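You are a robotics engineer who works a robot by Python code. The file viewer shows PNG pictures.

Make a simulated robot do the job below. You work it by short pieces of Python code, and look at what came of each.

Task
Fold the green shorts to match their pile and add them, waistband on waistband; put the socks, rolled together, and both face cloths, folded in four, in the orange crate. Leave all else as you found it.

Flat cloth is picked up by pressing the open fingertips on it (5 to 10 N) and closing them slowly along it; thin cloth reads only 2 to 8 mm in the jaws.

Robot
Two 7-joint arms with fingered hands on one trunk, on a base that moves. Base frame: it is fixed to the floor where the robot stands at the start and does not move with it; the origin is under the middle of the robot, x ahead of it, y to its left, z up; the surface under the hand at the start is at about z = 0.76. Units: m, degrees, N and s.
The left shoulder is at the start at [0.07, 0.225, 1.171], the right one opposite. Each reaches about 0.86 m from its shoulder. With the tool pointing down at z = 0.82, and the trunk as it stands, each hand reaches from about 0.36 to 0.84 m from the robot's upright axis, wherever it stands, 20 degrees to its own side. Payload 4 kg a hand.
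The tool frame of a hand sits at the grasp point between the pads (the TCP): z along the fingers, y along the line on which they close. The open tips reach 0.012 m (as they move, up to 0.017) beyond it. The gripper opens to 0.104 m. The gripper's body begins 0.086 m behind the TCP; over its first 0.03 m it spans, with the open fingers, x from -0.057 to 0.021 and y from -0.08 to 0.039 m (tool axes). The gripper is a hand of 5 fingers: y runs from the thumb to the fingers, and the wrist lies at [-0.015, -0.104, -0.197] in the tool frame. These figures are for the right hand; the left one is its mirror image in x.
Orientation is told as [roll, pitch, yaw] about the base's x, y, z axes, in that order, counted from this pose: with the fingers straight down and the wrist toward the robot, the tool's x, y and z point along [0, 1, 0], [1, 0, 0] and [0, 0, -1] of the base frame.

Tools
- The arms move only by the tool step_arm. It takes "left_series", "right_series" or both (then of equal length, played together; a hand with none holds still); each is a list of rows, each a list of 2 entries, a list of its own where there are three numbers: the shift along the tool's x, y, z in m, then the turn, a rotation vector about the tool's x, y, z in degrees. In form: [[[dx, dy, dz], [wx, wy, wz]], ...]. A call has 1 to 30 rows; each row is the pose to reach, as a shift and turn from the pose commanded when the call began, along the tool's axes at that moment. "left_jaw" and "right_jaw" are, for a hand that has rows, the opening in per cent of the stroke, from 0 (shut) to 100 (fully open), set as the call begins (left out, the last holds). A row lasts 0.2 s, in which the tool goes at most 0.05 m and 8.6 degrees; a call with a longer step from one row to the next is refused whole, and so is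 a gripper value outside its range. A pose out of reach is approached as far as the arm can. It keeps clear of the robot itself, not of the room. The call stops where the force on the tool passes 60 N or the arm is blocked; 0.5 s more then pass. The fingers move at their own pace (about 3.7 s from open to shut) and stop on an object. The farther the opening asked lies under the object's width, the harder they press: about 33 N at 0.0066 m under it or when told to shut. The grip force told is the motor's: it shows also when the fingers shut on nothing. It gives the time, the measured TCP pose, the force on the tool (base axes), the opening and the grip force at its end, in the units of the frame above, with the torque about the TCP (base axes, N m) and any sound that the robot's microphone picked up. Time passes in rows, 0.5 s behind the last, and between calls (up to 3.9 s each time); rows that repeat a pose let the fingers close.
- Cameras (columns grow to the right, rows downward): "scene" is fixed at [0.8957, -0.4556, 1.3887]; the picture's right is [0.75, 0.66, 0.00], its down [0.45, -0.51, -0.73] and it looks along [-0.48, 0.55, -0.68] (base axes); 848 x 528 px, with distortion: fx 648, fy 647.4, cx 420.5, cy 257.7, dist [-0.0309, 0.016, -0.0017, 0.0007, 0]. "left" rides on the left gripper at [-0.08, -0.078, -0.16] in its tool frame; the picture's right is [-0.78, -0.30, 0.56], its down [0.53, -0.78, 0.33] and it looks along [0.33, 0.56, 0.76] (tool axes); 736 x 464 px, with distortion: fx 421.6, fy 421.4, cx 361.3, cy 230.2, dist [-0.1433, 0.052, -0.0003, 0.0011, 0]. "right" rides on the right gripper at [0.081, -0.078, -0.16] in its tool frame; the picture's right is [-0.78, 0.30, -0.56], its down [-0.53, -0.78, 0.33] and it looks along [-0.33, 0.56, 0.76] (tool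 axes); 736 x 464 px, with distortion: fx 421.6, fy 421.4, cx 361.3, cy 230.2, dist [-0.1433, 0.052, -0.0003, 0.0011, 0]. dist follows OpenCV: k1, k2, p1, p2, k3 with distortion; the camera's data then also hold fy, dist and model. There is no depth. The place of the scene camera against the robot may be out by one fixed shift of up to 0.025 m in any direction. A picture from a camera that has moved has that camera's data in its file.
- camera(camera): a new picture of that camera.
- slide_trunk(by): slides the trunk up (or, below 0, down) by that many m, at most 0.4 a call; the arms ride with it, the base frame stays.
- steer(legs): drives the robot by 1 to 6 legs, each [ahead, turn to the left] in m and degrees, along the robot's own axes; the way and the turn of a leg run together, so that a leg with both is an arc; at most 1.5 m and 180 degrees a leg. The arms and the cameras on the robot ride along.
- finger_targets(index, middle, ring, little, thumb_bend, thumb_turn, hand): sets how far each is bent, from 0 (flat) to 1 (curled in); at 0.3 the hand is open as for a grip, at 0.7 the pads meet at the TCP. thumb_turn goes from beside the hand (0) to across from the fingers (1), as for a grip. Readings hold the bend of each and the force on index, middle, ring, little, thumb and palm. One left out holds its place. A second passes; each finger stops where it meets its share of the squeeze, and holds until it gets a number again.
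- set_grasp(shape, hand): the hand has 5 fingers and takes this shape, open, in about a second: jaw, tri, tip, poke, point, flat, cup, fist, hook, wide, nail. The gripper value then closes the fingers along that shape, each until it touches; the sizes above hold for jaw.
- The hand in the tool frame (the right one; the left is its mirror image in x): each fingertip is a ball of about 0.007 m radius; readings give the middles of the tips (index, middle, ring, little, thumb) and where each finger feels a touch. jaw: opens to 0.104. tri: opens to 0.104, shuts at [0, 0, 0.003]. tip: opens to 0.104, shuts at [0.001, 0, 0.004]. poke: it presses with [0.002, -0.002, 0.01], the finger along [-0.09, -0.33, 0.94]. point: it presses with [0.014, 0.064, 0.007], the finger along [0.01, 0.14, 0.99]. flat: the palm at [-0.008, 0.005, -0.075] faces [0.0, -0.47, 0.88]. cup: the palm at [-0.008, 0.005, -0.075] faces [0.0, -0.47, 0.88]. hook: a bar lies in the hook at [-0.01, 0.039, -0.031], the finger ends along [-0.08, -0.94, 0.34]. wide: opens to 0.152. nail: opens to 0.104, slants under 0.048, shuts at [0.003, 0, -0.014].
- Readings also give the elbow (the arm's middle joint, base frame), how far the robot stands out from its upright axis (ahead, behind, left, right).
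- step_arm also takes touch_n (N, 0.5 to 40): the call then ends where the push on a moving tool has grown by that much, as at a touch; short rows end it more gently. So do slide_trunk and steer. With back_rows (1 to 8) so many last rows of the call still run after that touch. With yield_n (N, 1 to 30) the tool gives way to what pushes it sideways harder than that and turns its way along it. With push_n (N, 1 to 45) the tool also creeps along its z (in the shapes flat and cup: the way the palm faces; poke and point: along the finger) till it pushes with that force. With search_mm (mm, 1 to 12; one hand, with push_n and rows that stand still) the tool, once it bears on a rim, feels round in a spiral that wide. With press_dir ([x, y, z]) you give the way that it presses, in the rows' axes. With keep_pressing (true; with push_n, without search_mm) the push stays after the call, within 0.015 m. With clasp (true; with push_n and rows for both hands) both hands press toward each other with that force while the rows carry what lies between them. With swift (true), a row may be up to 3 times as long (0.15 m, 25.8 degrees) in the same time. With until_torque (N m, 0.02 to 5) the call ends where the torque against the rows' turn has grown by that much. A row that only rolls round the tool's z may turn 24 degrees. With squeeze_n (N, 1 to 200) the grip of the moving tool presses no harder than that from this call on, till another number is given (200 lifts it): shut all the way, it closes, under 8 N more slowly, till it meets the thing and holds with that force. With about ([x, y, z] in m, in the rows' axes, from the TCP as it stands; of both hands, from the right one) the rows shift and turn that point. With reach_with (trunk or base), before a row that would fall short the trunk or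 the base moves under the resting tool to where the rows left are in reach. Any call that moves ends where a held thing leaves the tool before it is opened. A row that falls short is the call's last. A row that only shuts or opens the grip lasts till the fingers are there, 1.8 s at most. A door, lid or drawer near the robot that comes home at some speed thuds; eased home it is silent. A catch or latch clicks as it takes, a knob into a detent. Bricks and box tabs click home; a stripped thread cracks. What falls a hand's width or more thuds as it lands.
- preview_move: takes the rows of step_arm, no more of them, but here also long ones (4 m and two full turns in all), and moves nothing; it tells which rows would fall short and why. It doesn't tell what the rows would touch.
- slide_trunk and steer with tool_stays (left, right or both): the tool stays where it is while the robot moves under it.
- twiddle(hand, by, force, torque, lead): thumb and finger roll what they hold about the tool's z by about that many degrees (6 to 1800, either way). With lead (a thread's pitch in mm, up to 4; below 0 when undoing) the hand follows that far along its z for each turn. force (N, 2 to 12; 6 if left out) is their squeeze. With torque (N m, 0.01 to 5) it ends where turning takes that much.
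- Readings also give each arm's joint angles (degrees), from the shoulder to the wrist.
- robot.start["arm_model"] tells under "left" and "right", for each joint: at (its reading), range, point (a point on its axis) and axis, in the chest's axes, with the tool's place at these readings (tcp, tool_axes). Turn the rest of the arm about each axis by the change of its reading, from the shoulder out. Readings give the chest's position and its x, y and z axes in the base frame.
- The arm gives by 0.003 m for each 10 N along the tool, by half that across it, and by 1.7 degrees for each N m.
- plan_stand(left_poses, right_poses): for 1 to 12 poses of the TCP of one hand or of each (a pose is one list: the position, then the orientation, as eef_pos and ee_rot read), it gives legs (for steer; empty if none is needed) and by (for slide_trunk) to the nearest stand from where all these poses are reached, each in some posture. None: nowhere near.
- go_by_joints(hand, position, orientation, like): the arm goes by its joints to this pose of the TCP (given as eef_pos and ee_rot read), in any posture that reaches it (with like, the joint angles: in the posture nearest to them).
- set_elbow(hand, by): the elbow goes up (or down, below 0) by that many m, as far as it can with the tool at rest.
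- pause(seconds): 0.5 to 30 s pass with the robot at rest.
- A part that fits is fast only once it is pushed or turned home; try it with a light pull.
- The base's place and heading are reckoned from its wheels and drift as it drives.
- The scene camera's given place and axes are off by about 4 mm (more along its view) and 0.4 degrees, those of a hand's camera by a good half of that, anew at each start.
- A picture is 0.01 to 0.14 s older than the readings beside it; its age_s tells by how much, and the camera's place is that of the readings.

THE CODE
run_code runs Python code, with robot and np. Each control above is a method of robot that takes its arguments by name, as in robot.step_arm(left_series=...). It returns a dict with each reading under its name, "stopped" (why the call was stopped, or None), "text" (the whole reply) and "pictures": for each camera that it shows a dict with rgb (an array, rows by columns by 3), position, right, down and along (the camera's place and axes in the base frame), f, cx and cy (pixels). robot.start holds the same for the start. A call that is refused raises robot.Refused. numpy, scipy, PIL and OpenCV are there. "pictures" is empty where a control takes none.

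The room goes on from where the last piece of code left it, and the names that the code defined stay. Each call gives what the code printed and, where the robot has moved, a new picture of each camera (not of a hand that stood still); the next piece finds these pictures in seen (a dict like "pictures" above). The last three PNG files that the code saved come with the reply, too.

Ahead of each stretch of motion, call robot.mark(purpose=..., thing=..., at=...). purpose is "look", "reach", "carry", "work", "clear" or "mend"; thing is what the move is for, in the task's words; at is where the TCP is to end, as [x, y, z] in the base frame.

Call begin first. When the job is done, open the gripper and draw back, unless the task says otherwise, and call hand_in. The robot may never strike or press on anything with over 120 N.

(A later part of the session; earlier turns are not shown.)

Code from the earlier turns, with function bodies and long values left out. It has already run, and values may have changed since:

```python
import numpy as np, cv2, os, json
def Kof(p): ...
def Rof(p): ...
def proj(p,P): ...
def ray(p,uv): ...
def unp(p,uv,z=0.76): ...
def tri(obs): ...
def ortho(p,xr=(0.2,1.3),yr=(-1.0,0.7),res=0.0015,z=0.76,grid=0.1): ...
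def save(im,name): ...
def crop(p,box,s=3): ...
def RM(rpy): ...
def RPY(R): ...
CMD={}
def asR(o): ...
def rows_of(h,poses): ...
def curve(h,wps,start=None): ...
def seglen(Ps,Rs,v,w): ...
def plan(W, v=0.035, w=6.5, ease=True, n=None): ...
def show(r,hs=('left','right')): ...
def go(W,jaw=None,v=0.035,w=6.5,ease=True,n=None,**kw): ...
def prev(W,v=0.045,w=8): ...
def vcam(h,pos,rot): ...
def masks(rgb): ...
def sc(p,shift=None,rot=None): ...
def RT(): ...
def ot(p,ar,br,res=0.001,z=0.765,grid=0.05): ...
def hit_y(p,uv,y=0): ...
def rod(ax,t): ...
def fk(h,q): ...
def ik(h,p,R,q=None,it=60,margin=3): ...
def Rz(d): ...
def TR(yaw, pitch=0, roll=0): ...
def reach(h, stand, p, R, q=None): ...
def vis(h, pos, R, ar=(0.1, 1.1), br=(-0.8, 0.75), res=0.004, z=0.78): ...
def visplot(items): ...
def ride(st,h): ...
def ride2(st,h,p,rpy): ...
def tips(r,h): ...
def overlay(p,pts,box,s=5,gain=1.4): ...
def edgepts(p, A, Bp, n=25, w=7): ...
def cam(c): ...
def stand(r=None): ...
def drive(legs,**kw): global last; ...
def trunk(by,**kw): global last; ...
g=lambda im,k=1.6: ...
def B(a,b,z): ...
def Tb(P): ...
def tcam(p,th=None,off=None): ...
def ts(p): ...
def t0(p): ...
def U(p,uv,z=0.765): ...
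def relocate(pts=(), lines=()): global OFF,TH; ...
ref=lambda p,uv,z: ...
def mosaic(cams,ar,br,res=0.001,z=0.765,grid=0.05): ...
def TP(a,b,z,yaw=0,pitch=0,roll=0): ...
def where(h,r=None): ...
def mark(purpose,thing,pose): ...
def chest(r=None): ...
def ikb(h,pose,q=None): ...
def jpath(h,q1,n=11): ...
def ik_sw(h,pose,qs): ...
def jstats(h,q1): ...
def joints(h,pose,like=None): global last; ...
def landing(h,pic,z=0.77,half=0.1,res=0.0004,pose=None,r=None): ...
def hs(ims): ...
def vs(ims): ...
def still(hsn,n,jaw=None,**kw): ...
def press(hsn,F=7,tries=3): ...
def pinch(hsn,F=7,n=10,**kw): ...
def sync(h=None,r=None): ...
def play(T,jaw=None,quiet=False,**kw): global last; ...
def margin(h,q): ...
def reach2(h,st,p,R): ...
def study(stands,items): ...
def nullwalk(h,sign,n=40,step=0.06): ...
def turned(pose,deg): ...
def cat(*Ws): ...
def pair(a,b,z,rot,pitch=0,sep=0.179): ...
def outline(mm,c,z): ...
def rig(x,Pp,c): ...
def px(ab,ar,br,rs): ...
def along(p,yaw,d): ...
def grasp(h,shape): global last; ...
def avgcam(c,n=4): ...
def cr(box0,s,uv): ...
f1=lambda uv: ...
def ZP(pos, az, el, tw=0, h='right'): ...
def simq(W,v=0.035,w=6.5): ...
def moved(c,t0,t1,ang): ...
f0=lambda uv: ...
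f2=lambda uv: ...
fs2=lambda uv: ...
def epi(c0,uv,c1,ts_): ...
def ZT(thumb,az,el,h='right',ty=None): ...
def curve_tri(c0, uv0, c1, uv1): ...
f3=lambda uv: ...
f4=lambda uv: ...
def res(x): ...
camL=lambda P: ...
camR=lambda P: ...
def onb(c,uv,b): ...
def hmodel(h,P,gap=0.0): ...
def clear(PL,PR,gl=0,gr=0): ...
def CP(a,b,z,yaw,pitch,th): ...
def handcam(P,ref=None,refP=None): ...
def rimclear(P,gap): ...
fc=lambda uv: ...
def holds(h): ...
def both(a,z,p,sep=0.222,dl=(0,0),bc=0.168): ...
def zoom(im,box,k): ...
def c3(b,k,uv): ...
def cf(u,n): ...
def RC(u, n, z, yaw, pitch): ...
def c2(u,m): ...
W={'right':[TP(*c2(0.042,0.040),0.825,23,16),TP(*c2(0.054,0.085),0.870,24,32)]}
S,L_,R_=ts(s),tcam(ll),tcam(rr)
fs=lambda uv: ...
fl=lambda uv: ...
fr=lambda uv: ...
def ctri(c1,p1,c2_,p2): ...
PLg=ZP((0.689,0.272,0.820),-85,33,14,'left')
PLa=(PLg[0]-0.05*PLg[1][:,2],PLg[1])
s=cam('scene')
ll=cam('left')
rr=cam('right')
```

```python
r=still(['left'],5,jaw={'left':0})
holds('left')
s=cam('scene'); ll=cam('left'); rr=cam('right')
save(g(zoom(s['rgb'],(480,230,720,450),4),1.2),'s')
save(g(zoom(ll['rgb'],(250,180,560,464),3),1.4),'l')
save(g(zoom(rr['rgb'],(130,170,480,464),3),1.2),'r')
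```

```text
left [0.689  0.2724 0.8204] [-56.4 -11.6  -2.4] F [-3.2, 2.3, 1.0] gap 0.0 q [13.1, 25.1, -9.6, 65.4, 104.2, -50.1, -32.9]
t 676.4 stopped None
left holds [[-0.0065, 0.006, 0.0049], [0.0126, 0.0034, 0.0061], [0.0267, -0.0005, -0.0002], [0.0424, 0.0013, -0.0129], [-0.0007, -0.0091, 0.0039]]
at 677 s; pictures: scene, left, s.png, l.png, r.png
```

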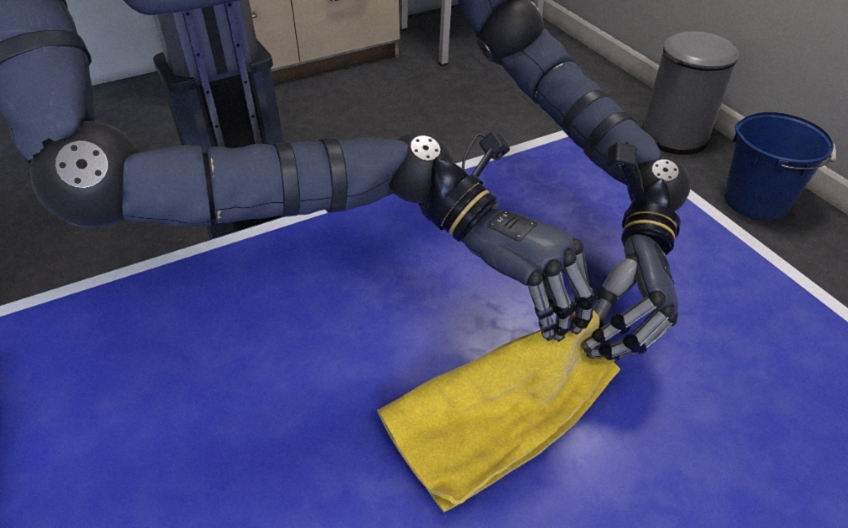

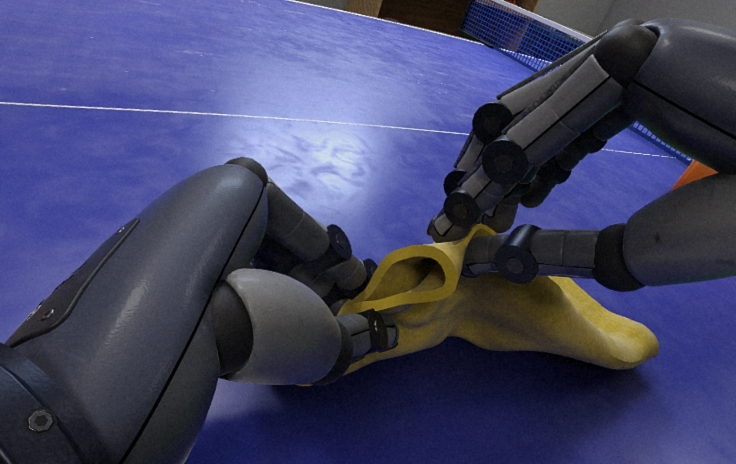

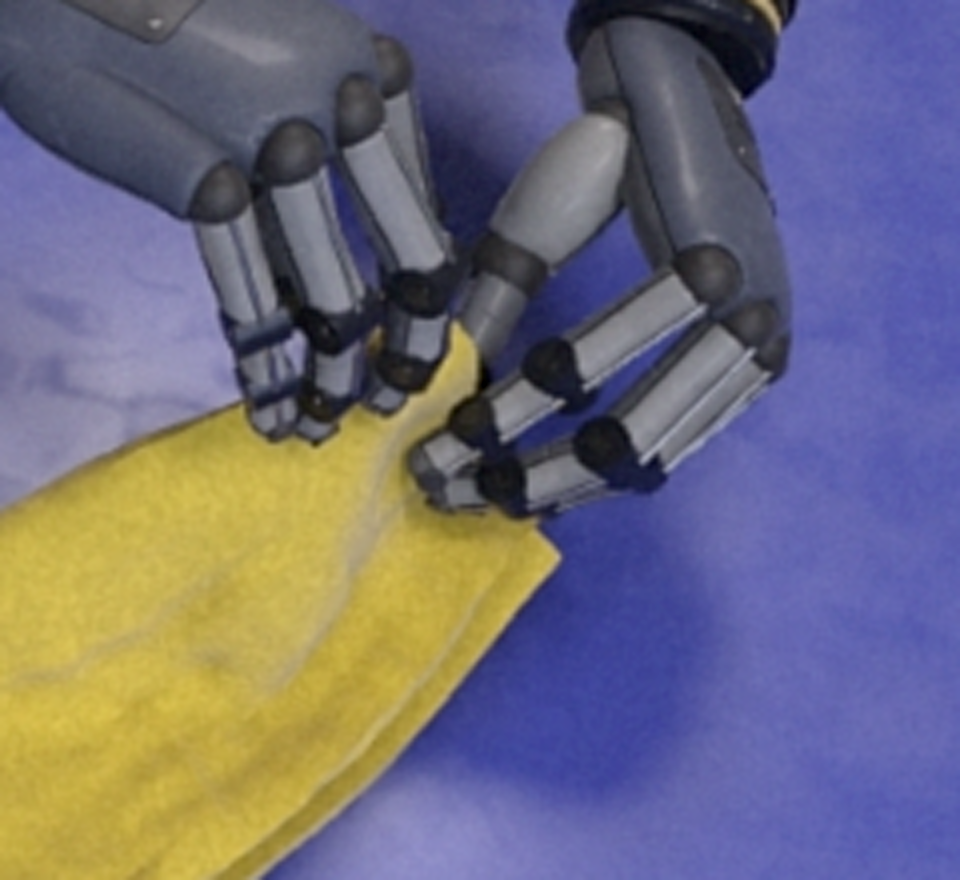

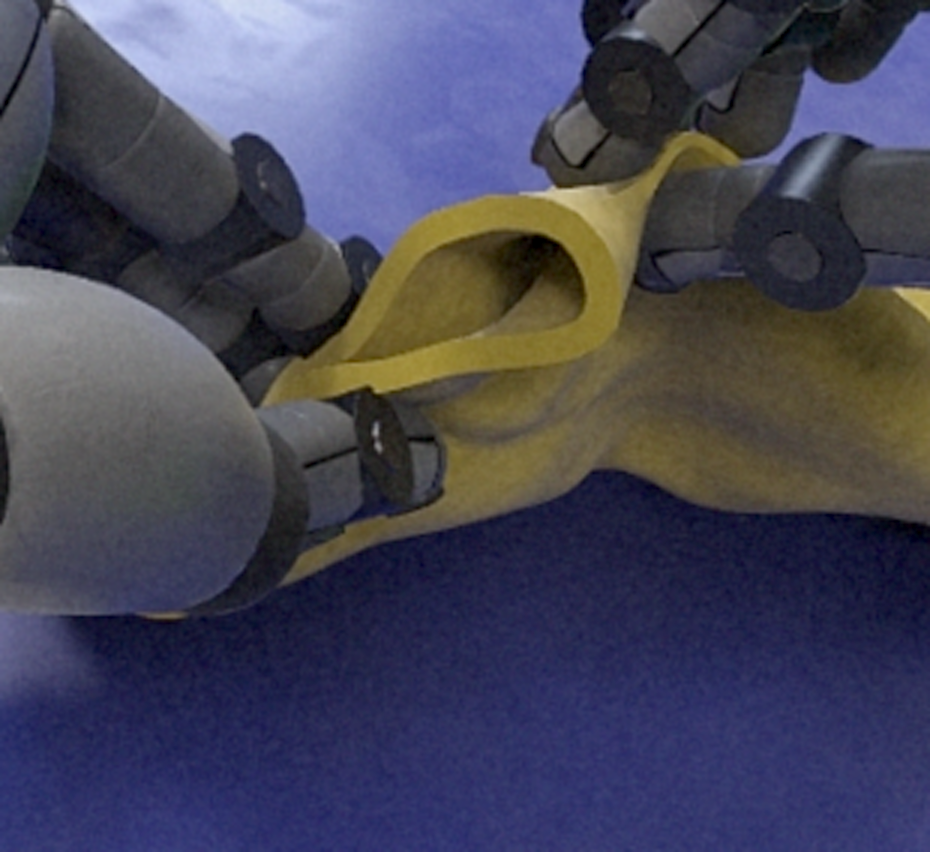

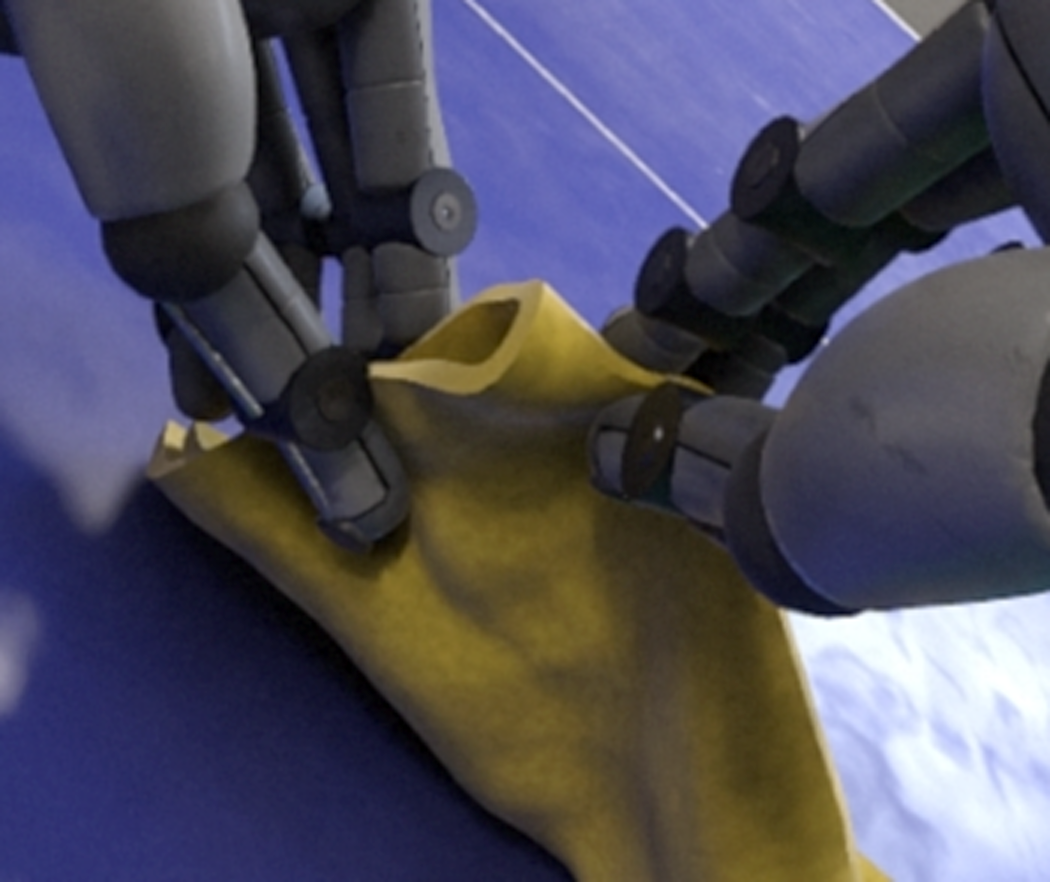

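```python
p,R=CMD['right']
W=[(p-0.02*R[:,2]+np.array([0,0,0.004]),R),TP(0.640,0.205,0.925,26,26)]
print([clear(CMD['left'],w,0,0.035)[0] for w in W])
mark('clear','yellow face cloth',W[-1])
T=plan({'right':W},v=0.025); T={'right':[CMD['right']]*5+T['right']}
r=play(T,jaw={'right':33})
holds('left')
```

```text
[(np.float64(0.05), 'pip1', 'i'), (np.float64(0.104), 'pip1', 'i')]
right [0.6401 0.2052 0.9251] [ -0.4 -26.4  25.9] F [-2.3, -2.2, 0.6] gap 0.0359 q [48.1, 9.1, -85.6, 98.9, -11.0, -68.6, 74.4]
t 679.7 stopped None
left holds [[-0.0073, 0.0072, 0.0053], [0.0126, 0.0034, 0.0061], [0.0267, -0.0005, -0.0002], [0.0424, 0.0013, -0.0129], [0.0007, -0.0077, 0.0037]]
at 680 s; pictures: scene, right
```

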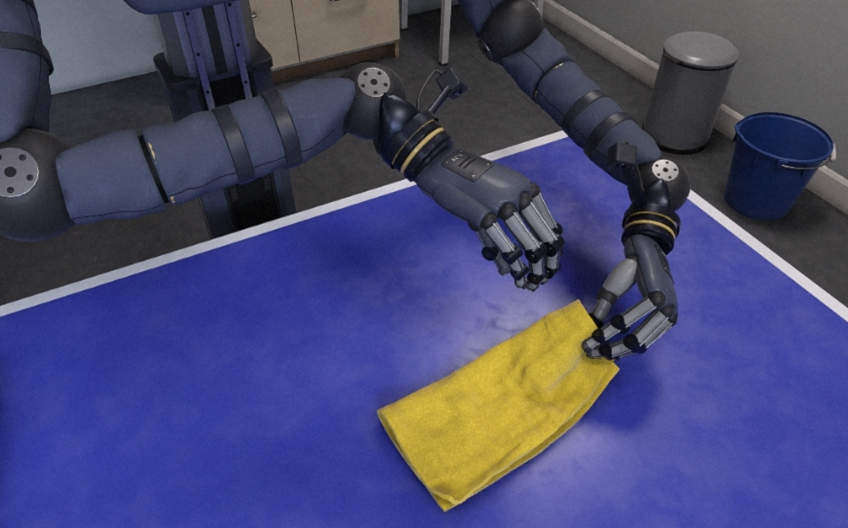

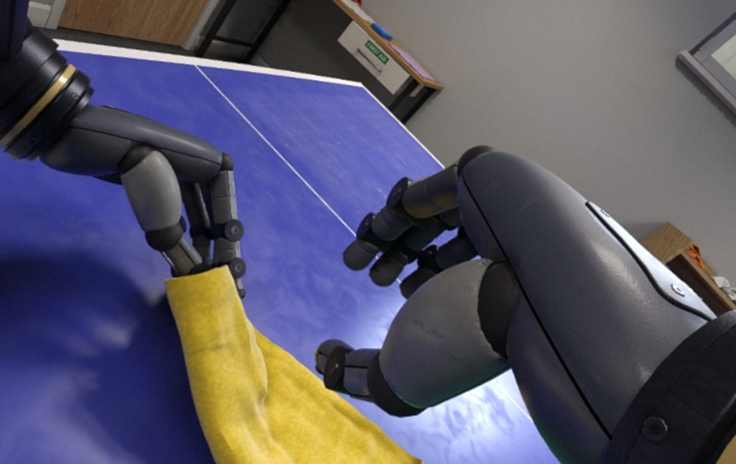

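```python
s=cam('scene'); S=ts(s)
print(unp(S,(377,411),0.773),unp(S,(443,512),0.765))
PRw=TP(0.50,-0.10,0.95,50,5)
WL=[CP(0.676,0.274,0.828,-85,25,14)]
T=plan({'left':WL,'right':[PRw]},v=0.035,w=5.5)
print(min(clear(a,b,0,0.035)[0] for a,b in zip(T['left'],T['right'])),len(T['left']))
simq({'left':WL+[CP(0.68,0.23,0.850,-85,5,14),CP(0.685,0.17,0.852,-85,-15,14),CP(0.69,0.10,0.83,-85,-35,14),CP(0.695,0.05,0.803,-85,-46,14)]},0.03,6)
simq({'right':[PRw]},0.03,6)
print(clear(CP(0.695,0.03,0.803,-85,-46,14),PRw,0,0.035))
```

```text
[[0.6313 0.0402 0.773 ]] [[0.7613 0.0516 0.765 ]]
(np.float64(0.108), 'pip1', 'i') 18
left 0 [0.689 0.273 0.82 ] [ 14.  25.  -9.  65. 105. -51. -35.] 0.0
left 3 [0.688 0.275 0.821] [ 17.  25.  -9.  61. 105. -58. -51.] 0.0
left 6 [0.685 0.276 0.821] [ 20.  25. -10.  59. 104. -63. -66.] 0.0
left 9 [0.683 0.276 0.823] [ 22.  26. -12.  60. 102. -68. -80.] 0.0
left 12 [0.68  0.275 0.825] [ 23.  27. -14.  62.  99. -71. -92.] 0.0
left 15 [0.676 0.274 0.828] [  23.   29.  -17.   68.   95.  -72. -101.] 0.0
left 18 [0.68  0.234 0.849] [ 27.  30. -29.  83.  75. -68. -77.] 0.0
left 21 [0.684 0.183 0.852] [ 35.  24. -42.  86.  53. -74. -58.] 0.0
left 24 [0.688 0.125 0.84 ] [ 43.  11. -54.  77.  37. -83. -48.] 0.0
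left 27 [0.694 0.059 0.809] [ 49.  -9. -64.  49.  27. -83. -44.] 0.0
left 28 [0.695 0.05  0.803] [ 51. -13. -65.  42.  26. -81. -45.] 0.0
right 0 [0.636 0.196 0.926] [ 48.  11. -86. 101. -10. -69.  74.] 0.0
right 3 [0.605 0.128 0.931] [ 50.  24. -86. 116.  -2. -67.  69.] 0.0
right 6 [0.57  0.053 0.938] [ 52.  40. -87. 128.   8. -62.  63.] 0.0
right 9 [ 0.536 -0.022  0.944] [ 56.  56. -90. 136.  19. -52.  55.] 0.0
right 12 [ 0.504 -0.091  0.949] [ 62.  72. -94. 140.  34. -41.  40.] 0.0
right 13 [ 0.5  -0.1   0.95] [ 63.  74. -95. 141.  36. -39.  37.] 0.0
((np.float64(0.042), 'cam', 'pip3'), (np.float64(0.786), 'i'), (np.float64(0.937), 'th'))
at 680 s; pictures: none, as the robot has not moved
```

```python
PRw=TP(0.56,-0.18,0.95,55,5)
print(clear(CP(0.695,0.02,0.803,-85,-46,14),PRw,0,0.035))
simq({'right':[TP(0.60,0.02,0.945,40,14),PRw]},0.03,6)
WL=[CP(0.676,0.278,0.828,-85,25,14)]
TL=plan({'left':WL},v=0.035,w=5.5)['left']; TRr=plan({'right':[TP(0.60,0.02,0.945,40,14),PRw]},n=len(TL))['right']
print(len(TL),len(TRr),min(clear(a,b,0,0.035)[0] for a,b in zip(TL,TRr)))
assert len(TL)==len(TRr)
mark('work','yellow face cloth',WL[-1])
r=play({'left':TL,'right':TRr})
holds('left')
s=cam('scene')
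save(ortho(ts(s),(0.53,0.83),(-0.04,0.36),0.0005,0.77,0.05),'o')
```

```text
((np.float64(0.076), 'cam', 'pip1'), (np.float64(0.786), 'i'), (np.float64(0.937), 'th'))
right 0 [0.638 0.196 0.926] [ 48.  11. -86. 101. -10. -68.  74.] 0.0
right 3 [0.622 0.122 0.936] [ 51.  26. -85. 114.   1. -64.  68.] 0.0
right 6 [0.604 0.041 0.944] [ 56.  42. -86. 124.  15. -55.  60.] 0.0
right 9 [ 0.587 -0.041  0.947] [ 62.  58. -90. 128.  29. -42.  48.] 0.0
right 12 [ 0.571 -0.123  0.949] [ 71.  73. -99. 128.  53. -29.  21.] 0.0
right 15 [ 0.56 -0.18  0.95] [  77.   81. -104.  125.   80.  -28.  -11.] 0.0
18 18 (np.float64(0.109), 'pip1', 'i')
left [0.6761 0.2777 0.8278] [ 14.3 -24.9 -85.6] F [-0.6, 2.2, -1.1] gap 0.0 q [23.1, 29.4, -17.1, 65.9, 97.3, -72.6, -102.7]
right [ 0.5614 -0.1807  0.9499] [ 0.4 -5.2 55.2] F [1.1, -1.2, -0.5] gap 0.0359 q [74.4, 81.2, -100.5, 124.1, 82.4, -28.6, -13.0]
t 683.8 stopped None
left holds [[-0.006, 0.0073, 0.0057], [0.0121, 0.0019, 0.005], [0.0267, -0.0005, -0.0002], [0.0424, 0.0013, -0.0129], [-0.0021, -0.0069, 0.0033]]
at 684 s; pictures: scene, right, left, o.png
```

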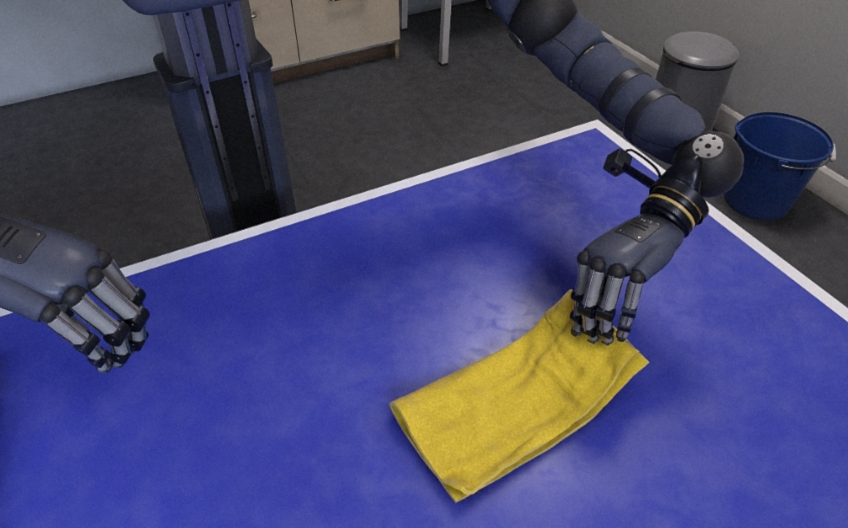

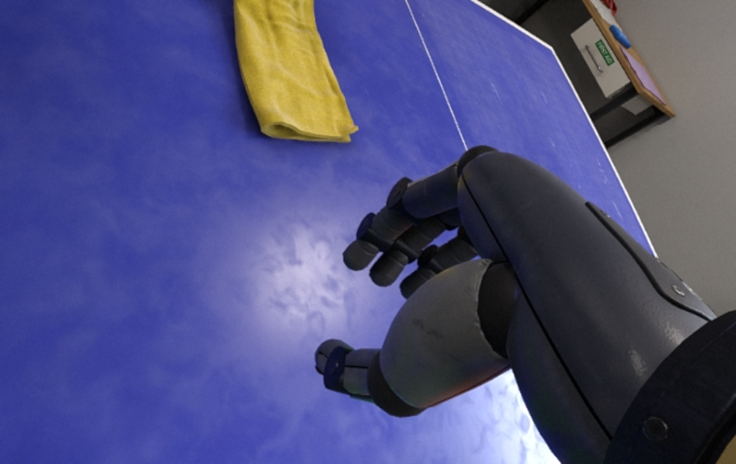

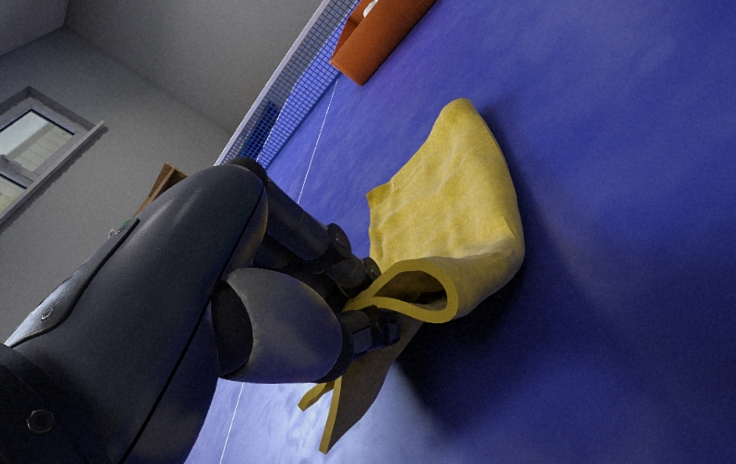

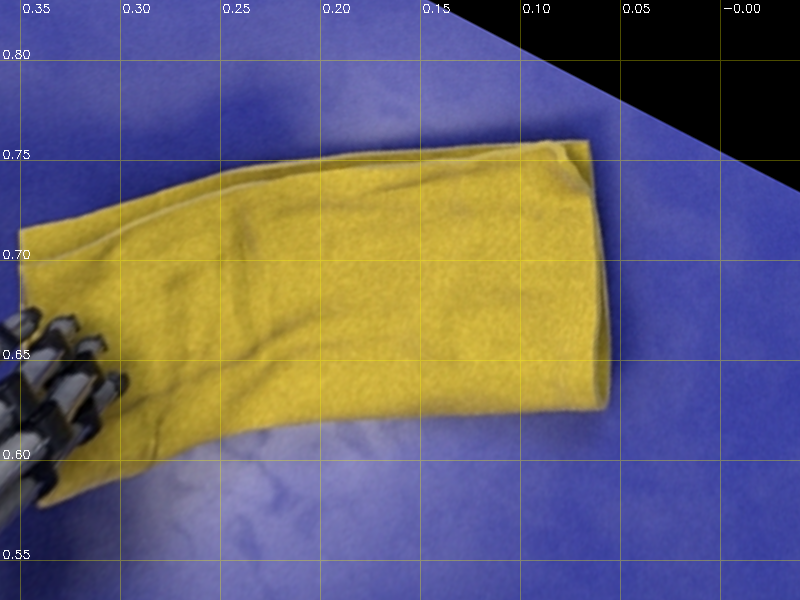

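```python
S=ts(s); L_=tcam(cam('left')); R_=tcam(cam('right'))
c1,e=tri([(S,(648.5,361)),(L_,(323,451))]); print('bot far',c1,e)
c2_,e=tri([(S,(640,353)),(L_,(301,406))]); print('top far',c2_,e)
c3_,e=tri([(S,(571,291)),(L_,(454,305))]); print('crease',c3_,e)
print(tri([(S,(456,502)),(R_,(349,141))]),tri([(S,(391,405)),(R_,(262,131))]))
pL,RL=CMD['left']
loc=[RL.T@(B(*c)-pL) for c in (c1,c2_,c3_)]; print(np.round(loc,3))
for yaw,th in ((-86.5,14),(-86.5,18),(-90,14)):
    P=CP(0.690,0.066,0.803,yaw,-46,th); print(yaw,th,[Tb(P[0]+P[1]@x).round(3) for x in loc])
```

```text
bot far [0.7321 0.3241 0.8075] [0.0006, 0.0006]
top far [0.7283 0.3091 0.8262] [0.0, 0.0]
crease [0.6236 0.3009 0.8271] [0.0045, 0.0045]
(array([0.7584, 0.0674, 0.7647]), [0.0007, 0.0007]) (array([0.633 , 0.055 , 0.7733]), [0.0021, 0.0021])
[[ 0.057 -0.047  0.015]
 [ 0.055 -0.025  0.004]
 [-0.046 -0.025 -0.023]]
-86.5 14 [array([0.747, 0.103, 0.836]), array([0.744, 0.08 , 0.828]), array([0.639, 0.072, 0.829])]
-86.5 18 [array([0.747, 0.1  , 0.839]), array([0.743, 0.077, 0.831]), array([0.638, 0.075, 0.826])]
-90 14 [array([0.749, 0.099, 0.836]), array([0.744, 0.077, 0.828]), array([0.639, 0.075, 0.829])]
at 684 s; pictures: none, as the robot has not moved
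```

```python
WL=[CP(0.679,0.238,0.852,-86,8,15),CP(0.684,0.178,0.858,-86.5,-14,16),CP(0.689,0.115,0.834,-86.5,-35,16),CP(0.693,0.074,0.805,-86.5,-46,16)]
print('fall short' in prev({'left':WL})['text'])
mark('work','yellow face cloth',WL[-1])
r=go({'left':WL},v=0.022,w=5.5)
holds('left')
s=cam('scene'); rr=cam('right'); ll=cam('left')
save(ortho(ts(s),(0.55,0.80),(-0.04,0.26),0.0004,0.77,0.05),'o')
save(g(zoom(rr['rgb'],(180,0,440,200),4),1.2),'r')
```

```text
every row is in reach
left fingertips at the last pose, as now bent (base frame): [[0.69, -0.157, 0.794], [0.707, -0.162, 0.803], [0.718, -0.17, 0.81], [0.726, -0.186, 0.82], [0.696, -0.15, 0.807]]
False
left [0.6935 0.0738 0.8046] [ 15.5  45.8 -86.6] F [2.7, 3.2, -2.4] gap 0.0 q [50.7, -5.6, -70.1, 52.7, 30.7, -82.1, -43.6]
t 687.4 stopped None
left holds [[-0.0064, 0.0071, 0.0049], [0.0116, 0.0008, 0.004], [0.0267, -0.0005, -0.0002], [0.0424, 0.0013, -0.0129], [-0.0021, -0.0069, 0.0033]]
at 687 s; pictures: scene, left, o.png, r.png
```

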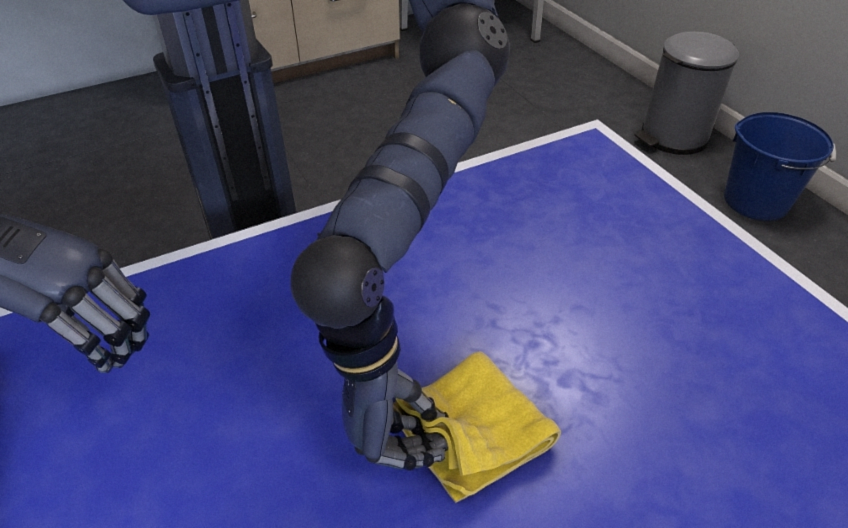

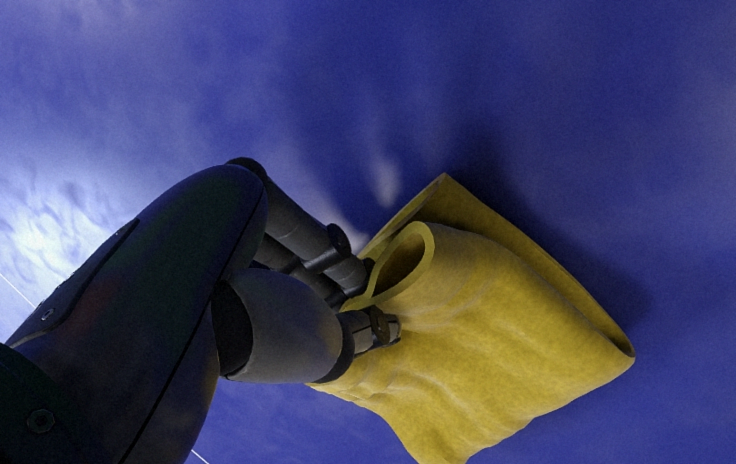

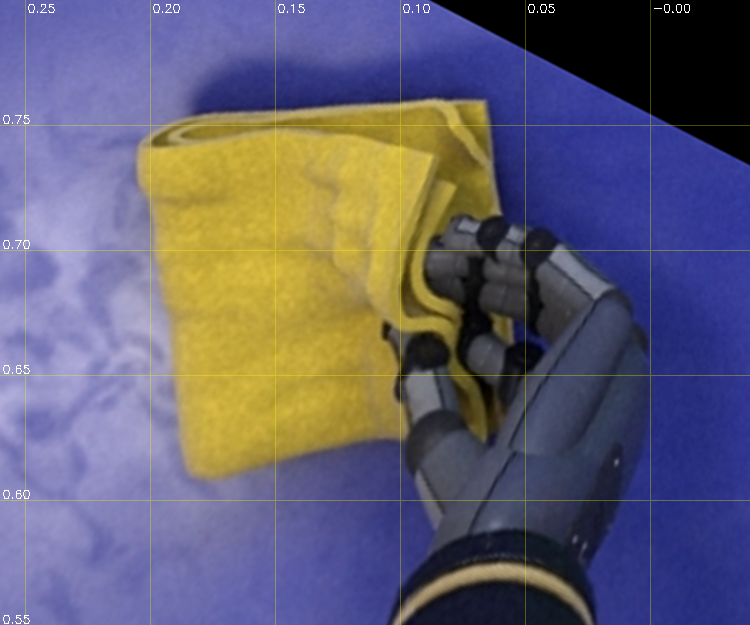

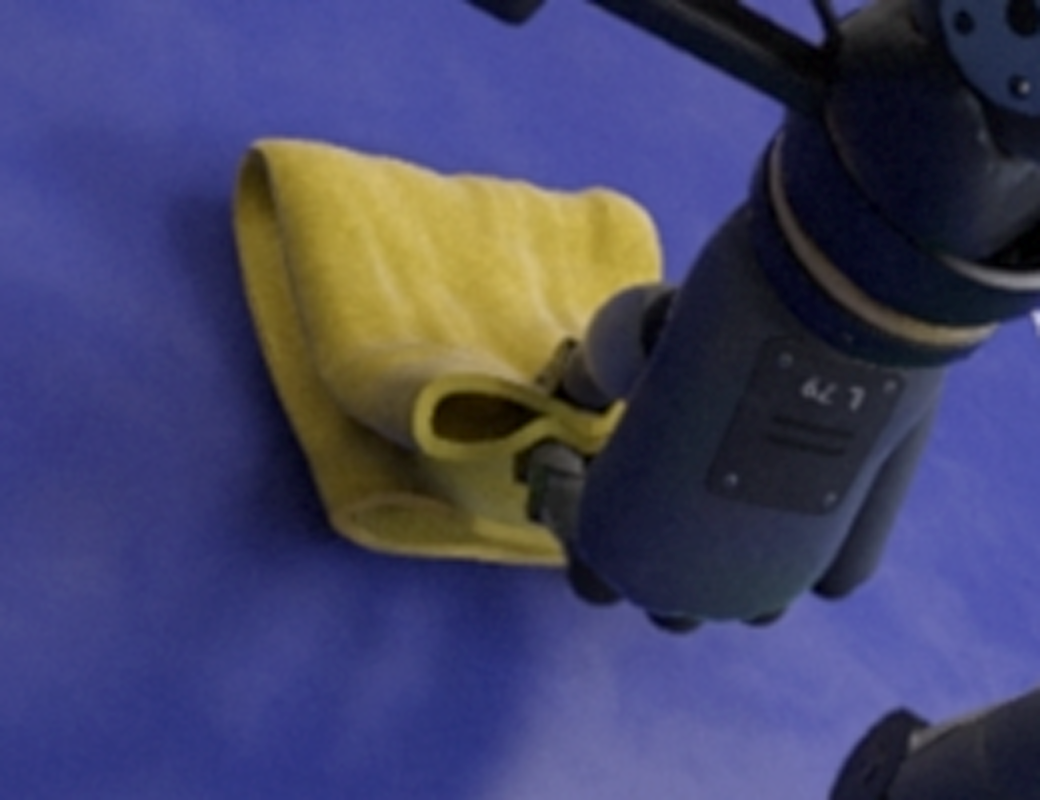

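```python
P1=CP(0.695,0.061,0.802,-93,-47,16)
WL=[CP(0.696,0.035,0.803,-93,-47,14),CP(0.694,0.012,0.815,-92,-40,10),CP(0.690,0.005,0.845,-88,-28,5)]
print('fall short' in prev({'left':[P1]+WL})['text']); simq({'left':[P1]+WL},0.02,5)
print([clear(w,CMD['right'],0.03,0.035)[0] for w in [P1]+WL])
```

```text
every row is in reach
left fingertips at the last pose, as now bent (base frame): [[0.661, -0.224, 0.837], [0.679, -0.224, 0.841], [0.693, -0.231, 0.847], [0.705, -0.243, 0.859], [0.669, -0.214, 0.845]]
False
left 0 [0.694 0.072 0.804] [ 51.  -6. -71.  53.  31. -82. -45.] 0.0
left 3 [0.696 0.034 0.803] [ 53. -14. -71.  42.  31. -79. -49.] 0.0
left 6 [0.692 0.008 0.824] [ 53. -12. -64.  45.  38. -80. -47.] 0.0
left 9 [0.69  0.005 0.845] [ 53.  -9. -59.  51.  42. -81. -45.] 0.0
[(np.float64(0.103), 'wrist', 'pip1'), (np.float64(0.085), 'wrist', 'pip1'), (np.float64(0.089), 'cam', 'pip1'), (np.float64(0.107), 'cam', 'pip1')]
at 687 s; pictures: scene
```

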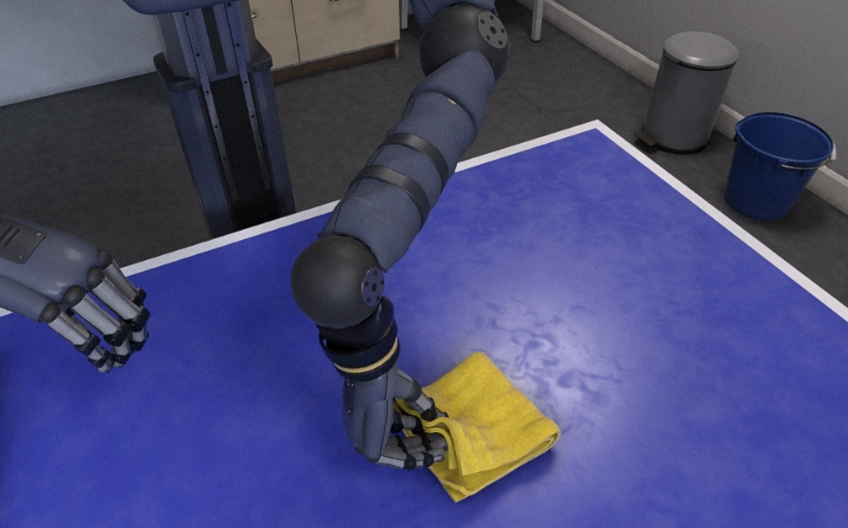

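```python
P1=CP(0.695,0.061,0.804,-93,-47,16)
mark('work','yellow face cloth',P1)
r=go({'left':[P1]},n=3,ease=False,quiet=True)
WL=[CP(0.696,0.035,0.804,-93,-47,14),CP(0.694,0.012,0.815,-92,-42,11)]
mark('clear','yellow face cloth',WL[-1])
T=plan({'left':WL},v=0.016); T={'left':[CMD['left']]*4+T['left']}
r=play(T,jaw={'left':27})
s=cam('scene'); rr=cam('right'); ll=cam('left')
save(ortho(ts(s),(0.55,0.80),(-0.04,0.26),0.0004,0.775,0.05),'o')
save(g(zoom(rr['rgb'],(180,0,440,200),4),1.2),'r')
```

```text
left [0.6947 0.0127 0.815 ] [ 11.3  42.3 -92.1] F [2.2, 2.3, -1.5] gap 0.0289 q [60.2, -13.8, -84.7, 40.2, 51.1, -74.4, -43.1]
t 691.5 stopped None
at 691 s; pictures: scene, left, o.png, r.png
```

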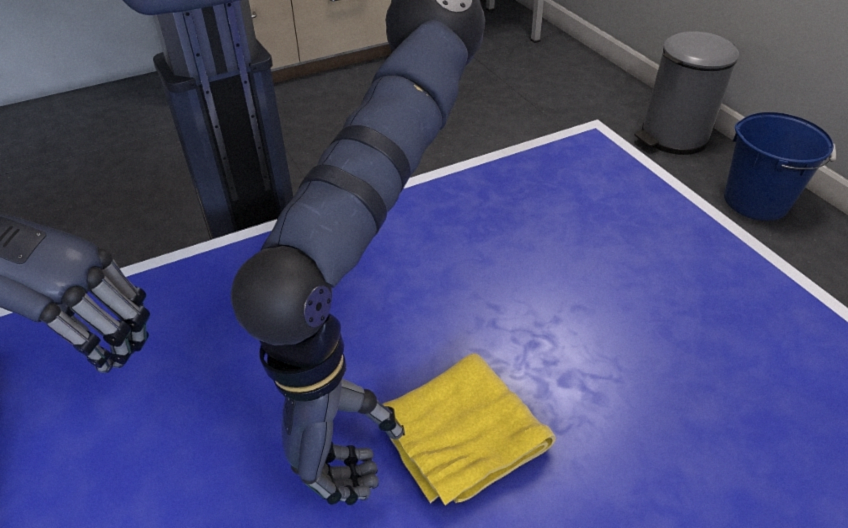

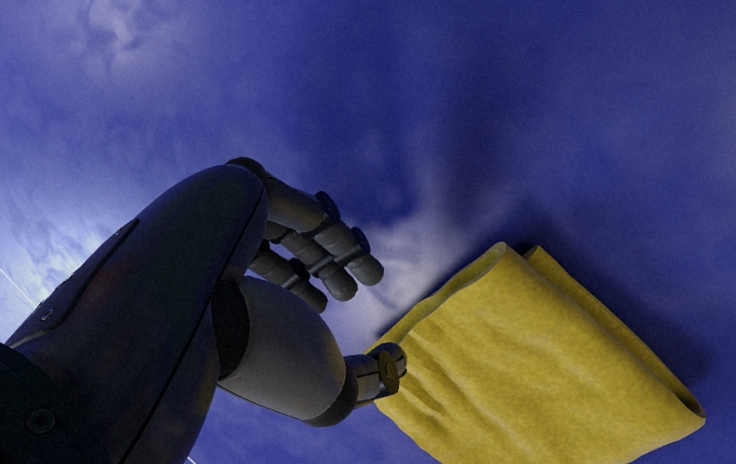

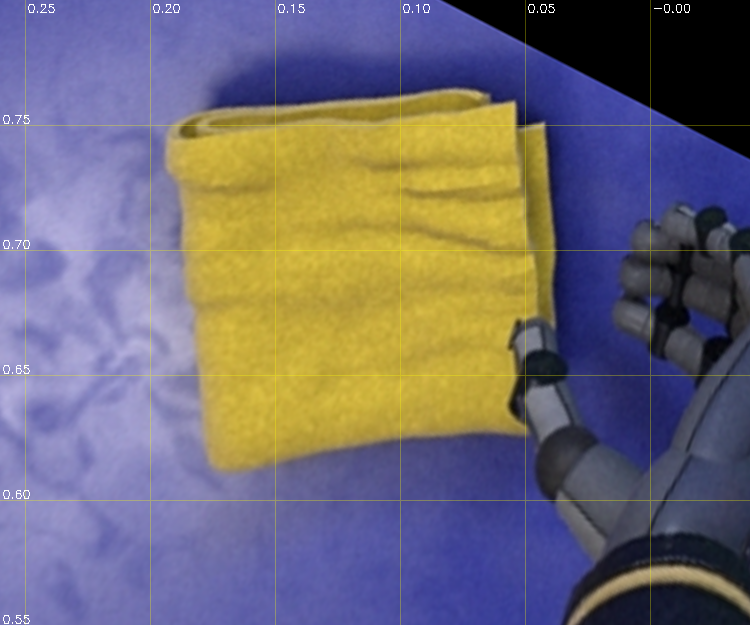

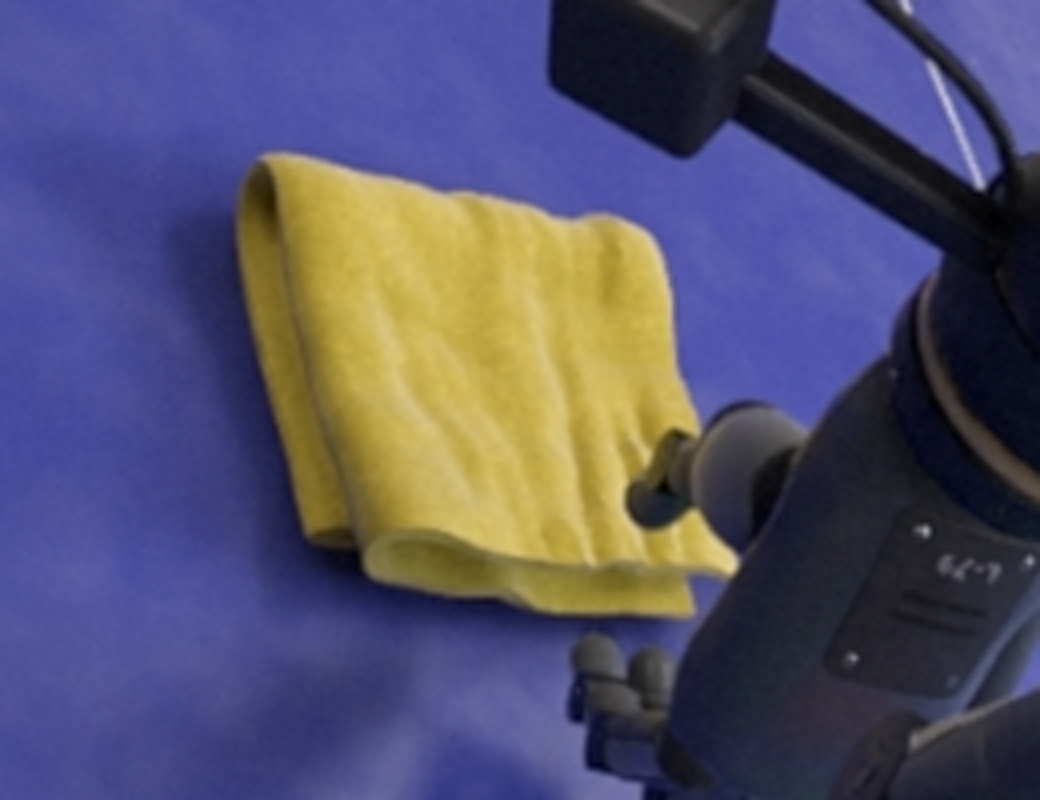

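```python
PRp=TP(0.683,0.169,0.815,96,-6)
PLrest=TP(0.56,0.43,0.98,-35,8)
WL=[CP(0.688,0.015,0.865,-88,-28,6),TP(0.665,0.14,0.945,-72,-6),TP(0.61,0.33,0.975,-48,5),PLrest]
WR=[TP(0.565,-0.175,0.95,57,5),TP(0.59,-0.12,0.945,66,3),TP(0.655,0.07,0.90,86,-3),PRp]
T=plan({'left':WL,'right':WR},v=0.035,w=6.5)
print([round(float(clear(a,b,0.03,0.035)[0][0]),3) for a,b in zip(T['left'],T['right'])])
simq({'left':WL,'right':WR},0.035,6.5)
print('fall short' in prev({'left':WL,'right':WR})['text'])
```

```text
[0.087, 0.094, 0.107, 0.12, 0.124, 0.137, 0.154, 0.165, 0.169, 0.169, 0.167, 0.166, 0.168, 0.175, 0.184, 0.195, 0.21, 0.224, 0.229]
left 0 [0.693 0.012 0.822] [ 60. -12. -83.  43.  52. -75. -42.] 0.0
left 3 [0.687 0.019 0.874] [ 61.   0. -74.  62.  59. -77. -35.] 0.0
left 6 [0.673 0.104 0.932] [ 56.  22. -62.  86.  67. -76. -27.] 0.0
left 9 [0.65  0.199 0.958] [ 48.  41. -52. 101.  73. -69. -22.] 0.0
left 12 [0.622 0.295 0.972] [ 37.  60. -43. 110.  80. -58. -20.] 0.0
left 15 [0.589 0.379 0.978] [ 22.  80. -36. 114.  91. -40. -23.] 0.0
left 18 [0.56 0.43 0.98] [ 14.  95. -39. 116. 108. -23. -32.] 0.0
right 0 [ 0.561 -0.181  0.95 ] [  74.   81. -101.  124.   83.  -29.  -13.] 0.0
right 3 [ 0.566 -0.173  0.95 ] [  75.   79. -100.  123.   84.  -30.  -16.] 0.0
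right 6 [ 0.582 -0.138  0.947] [  76.   71. -100.  119.   86.  -33.  -18.] 0.0
right 9 [ 0.608 -0.072  0.938] [ 77.  56. -99. 111.  87. -37. -18.] 0.0
right 12 [0.644 0.034 0.913] [ 76.  34. -99.  94.  91. -42. -24.] 0.0
right 15 [0.669 0.119 0.868] [ 72.  14. -97.  70.  98. -46. -40.] 0.0
right 18 [0.683 0.169 0.815] [ 66.  -2. -95.  45. 102. -50. -57.] 0.0
every row is in reach
left fingertips at the last pose, as now bent (base frame): [[0.695, 0.201, 0.979], [0.709, 0.211, 0.979], [0.721, 0.22, 0.983], [0.734, 0.229, 0.995], [0.675, 0.239, 0.974]]
right fingertips at the last pose, as now bent (base frame): [[0.716, -0.042, 0.806], [0.733, -0.045, 0.807], [0.75, -0.049, 0.81], [0.765, -0.049, 0.822], [0.71, -0.092, 0.813]]
False
at 691 s; pictures: scene
```

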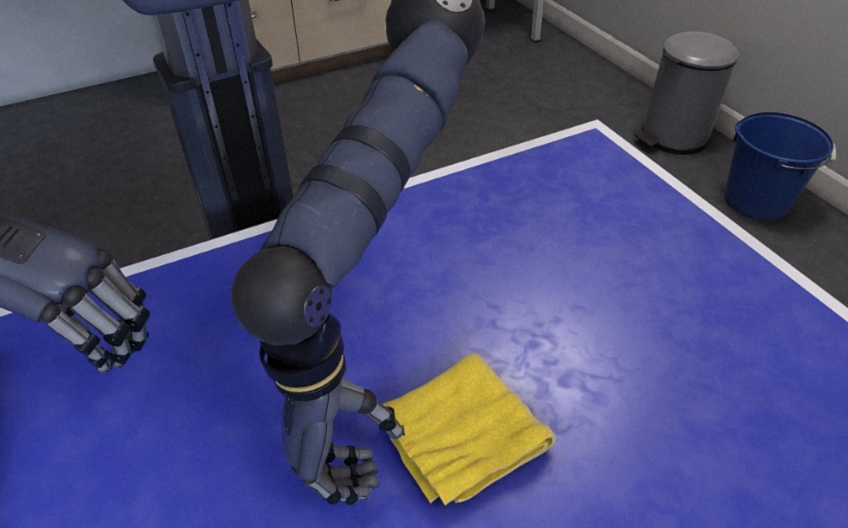

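```python
PLrest=TP(0.63,0.40,0.94,-30,5)
WL=[CP(0.688,0.015,0.865,-88,-28,6),TP(0.675,0.14,0.935,-72,-6),TP(0.65,0.31,0.945,-46,3),PLrest]
print(clear(PLrest,TP(0.683,0.149,0.782,96,-22),0.03,0.0))
simq({'left':WL},0.06,12)
simq({'right':WR+[TP(0.683,0.169,0.785,96,-6),TP(0.685,0.149,0.785,96,-22),TP(0.685,0.11,0.86,92,-20),TP(0.68,0.05,0.94,80,-15),TP(0.66,-0.15,0.985,40,-12),TP(0.63,-0.36,0.985,0,-18),TP(0.612,-0.478,0.975,-20,-22),TP(0.62,-0.478,0.956,-18,-22),TP(0.675,-0.48,0.92,-12,-18),TP(0.722,-0.481,0.88,-6,-12),TP(0.765,-0.482,0.86,-2,-6),TP(0.797,-0.482,0.828,0,0)]},0.02,4)
```

```text
((np.float64(0.187), 'i', 'kn1'), (np.float64(0.927), 'th'), (np.float64(0.768), 'i'))
left 0 [0.693 0.012 0.824] [ 61. -11. -83.  44.  52. -75. -42.] 0.0
left 3 [0.686 0.035 0.89 ] [ 60.   6. -71.  69.  61. -77. -32.] 0.0
left 6 [0.673 0.158 0.937] [ 52.  32. -56.  91.  72. -71. -26.] 0.0
left 9 [0.656 0.278 0.945] [ 40.  52. -46. 102.  74. -59. -19.] 0.0
left 12 [0.633 0.386 0.941] [ 27.  69. -39. 106.  76. -44. -10.] 0.0
left 13 [0.63 0.4  0.94] [ 25.  72. -38. 106.  76. -41.  -8.] 0.0
right 0 [ 0.564 -0.176  0.95 ] [  75.   80. -100.  124.   83.  -29.  -14.] 0.0
right 3 [ 0.587 -0.128  0.946] [  76.   69. -100.  118.   86.  -33.  -17.] 0.0
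right 6 [ 0.608 -0.073  0.938] [ 77.  56. -99. 112.  86. -37. -16.] 0.0
right 9 [ 0.628 -0.016  0.927] [ 77.  44. -99. 104.  87. -39. -19.] 0.0
right 12 [0.645 0.039 0.912] [ 76.  33. -99.  93.  91. -42. -25.] 0.0
right 15 [0.661 0.09  0.891] [ 74.  21. -98.  80.  95. -45. -33.] 0.0
right 18 [0.677 0.146 0.855] [ 70.   8. -96.  62.  99. -47. -44.] 0.0
right 21 [0.683 0.169 0.807] [ 65.  -3. -95.  43. 102. -50. -59.] 0.0
right 24 [0.684 0.163 0.785] [ 64.  -8. -98.  34. 100. -52. -58.] 0.0
right 27 [0.685 0.143 0.79 ] [  67.  -10. -103.   34.   96.  -56.  -51.] 0.0
right 30 [0.685 0.115 0.85 ] [  75.    2. -103.   56.   95.  -57.  -38.] 0.0
right 33 [0.683 0.083 0.905] [  81.   13. -102.   71.   95.  -56.  -27.] 0.0
right 36 [0.679 0.044 0.943] [  85.   23. -102.   83.   93.  -55.  -17.] 0.0
right 39 [ 0.675 -0.007  0.962] [  88.   32. -103.   93.   89.  -53.   -4.] 0.0
right 42 [ 0.669 -0.068  0.977] [  90.   43. -104.  101.   85.  -53.    6.] 0.0
right 45 [ 0.662 -0.129  0.984] [  92.   53. -105.  106.   81.  -53.   14.] 0.0
right 48 [ 0.655 -0.188  0.985] [  93.   62. -106.  109.   79.  -54.   20.] 0.0
right 51 [ 0.647 -0.247  0.985] [  94.   69. -107.  109.   78.  -56.   25.] 0.0
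right 54 [ 0.638 -0.305  0.985] [  94.   75. -107.  107.   78.  -59.   28.] 0.0
right 57 [ 0.629 -0.364  0.985] [  95.   80. -107.  103.   78.  -61.   30.] 0.0
right 60 [ 0.617 -0.435  0.983] [  95.   84. -107.   96.   82.  -63.   27.] 0.0
right 63 [ 0.612 -0.478  0.974] [  94.   85. -108.   89.   83.  -63.   29.] 0.0
right 66 [ 0.653 -0.479  0.933] [  89.   77. -110.   80.   87.  -53.   22.] 0.0
right 69 [ 0.701 -0.481  0.897] [  83.   69. -110.   68.   93.  -42.   12.] 0.0
right 72 [ 0.751 -0.482  0.867] [  75.   61. -106.   55.  103.  -33.   -3.] 0.0
right 75 [ 0.793 -0.482  0.834] [ 64.  52. -95.  38. 117. -28. -25.] 0.0
right 76 [ 0.797 -0.482  0.828] [ 63.  51. -93.  35. 119. -27. -29.] 0.0
at 691 s; pictures: none, as the robot has not moved
```

```python
T=plan({'left':WL,'right':WR},v=0.035,w=6.5)
print(min(float(clear(a,b,0.03,0.035)[0][0]) for a,b in zip(T['left'],T['right'])))
mark('reach','yellow face cloth',PRp)
r=play(T,jaw={'left':60})
rr=cam('right'); s=cam('scene')
save(landing('right',rr,0.775,0.12),'ld')
```

```text
0.087
left [0.6299 0.4    0.94  ] [  0.   -4.8 -30. ] F [0.1, 0.2, 1.2] gap 0.0618 q [27.1, 72.4, -41.4, 106.6, 76.0, -40.8, -7.2]
right [0.6829 0.1684 0.8119] [ 0.3  6.4 95.9] F [0.1, -0.7, 0.8] gap 0.0359 q [65.5, -2.1, -95.2, 44.0, 102.5, -50.0, -57.2]
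t 695.8 stopped None
at 696 s; pictures: scene, right, left, ld.png
```

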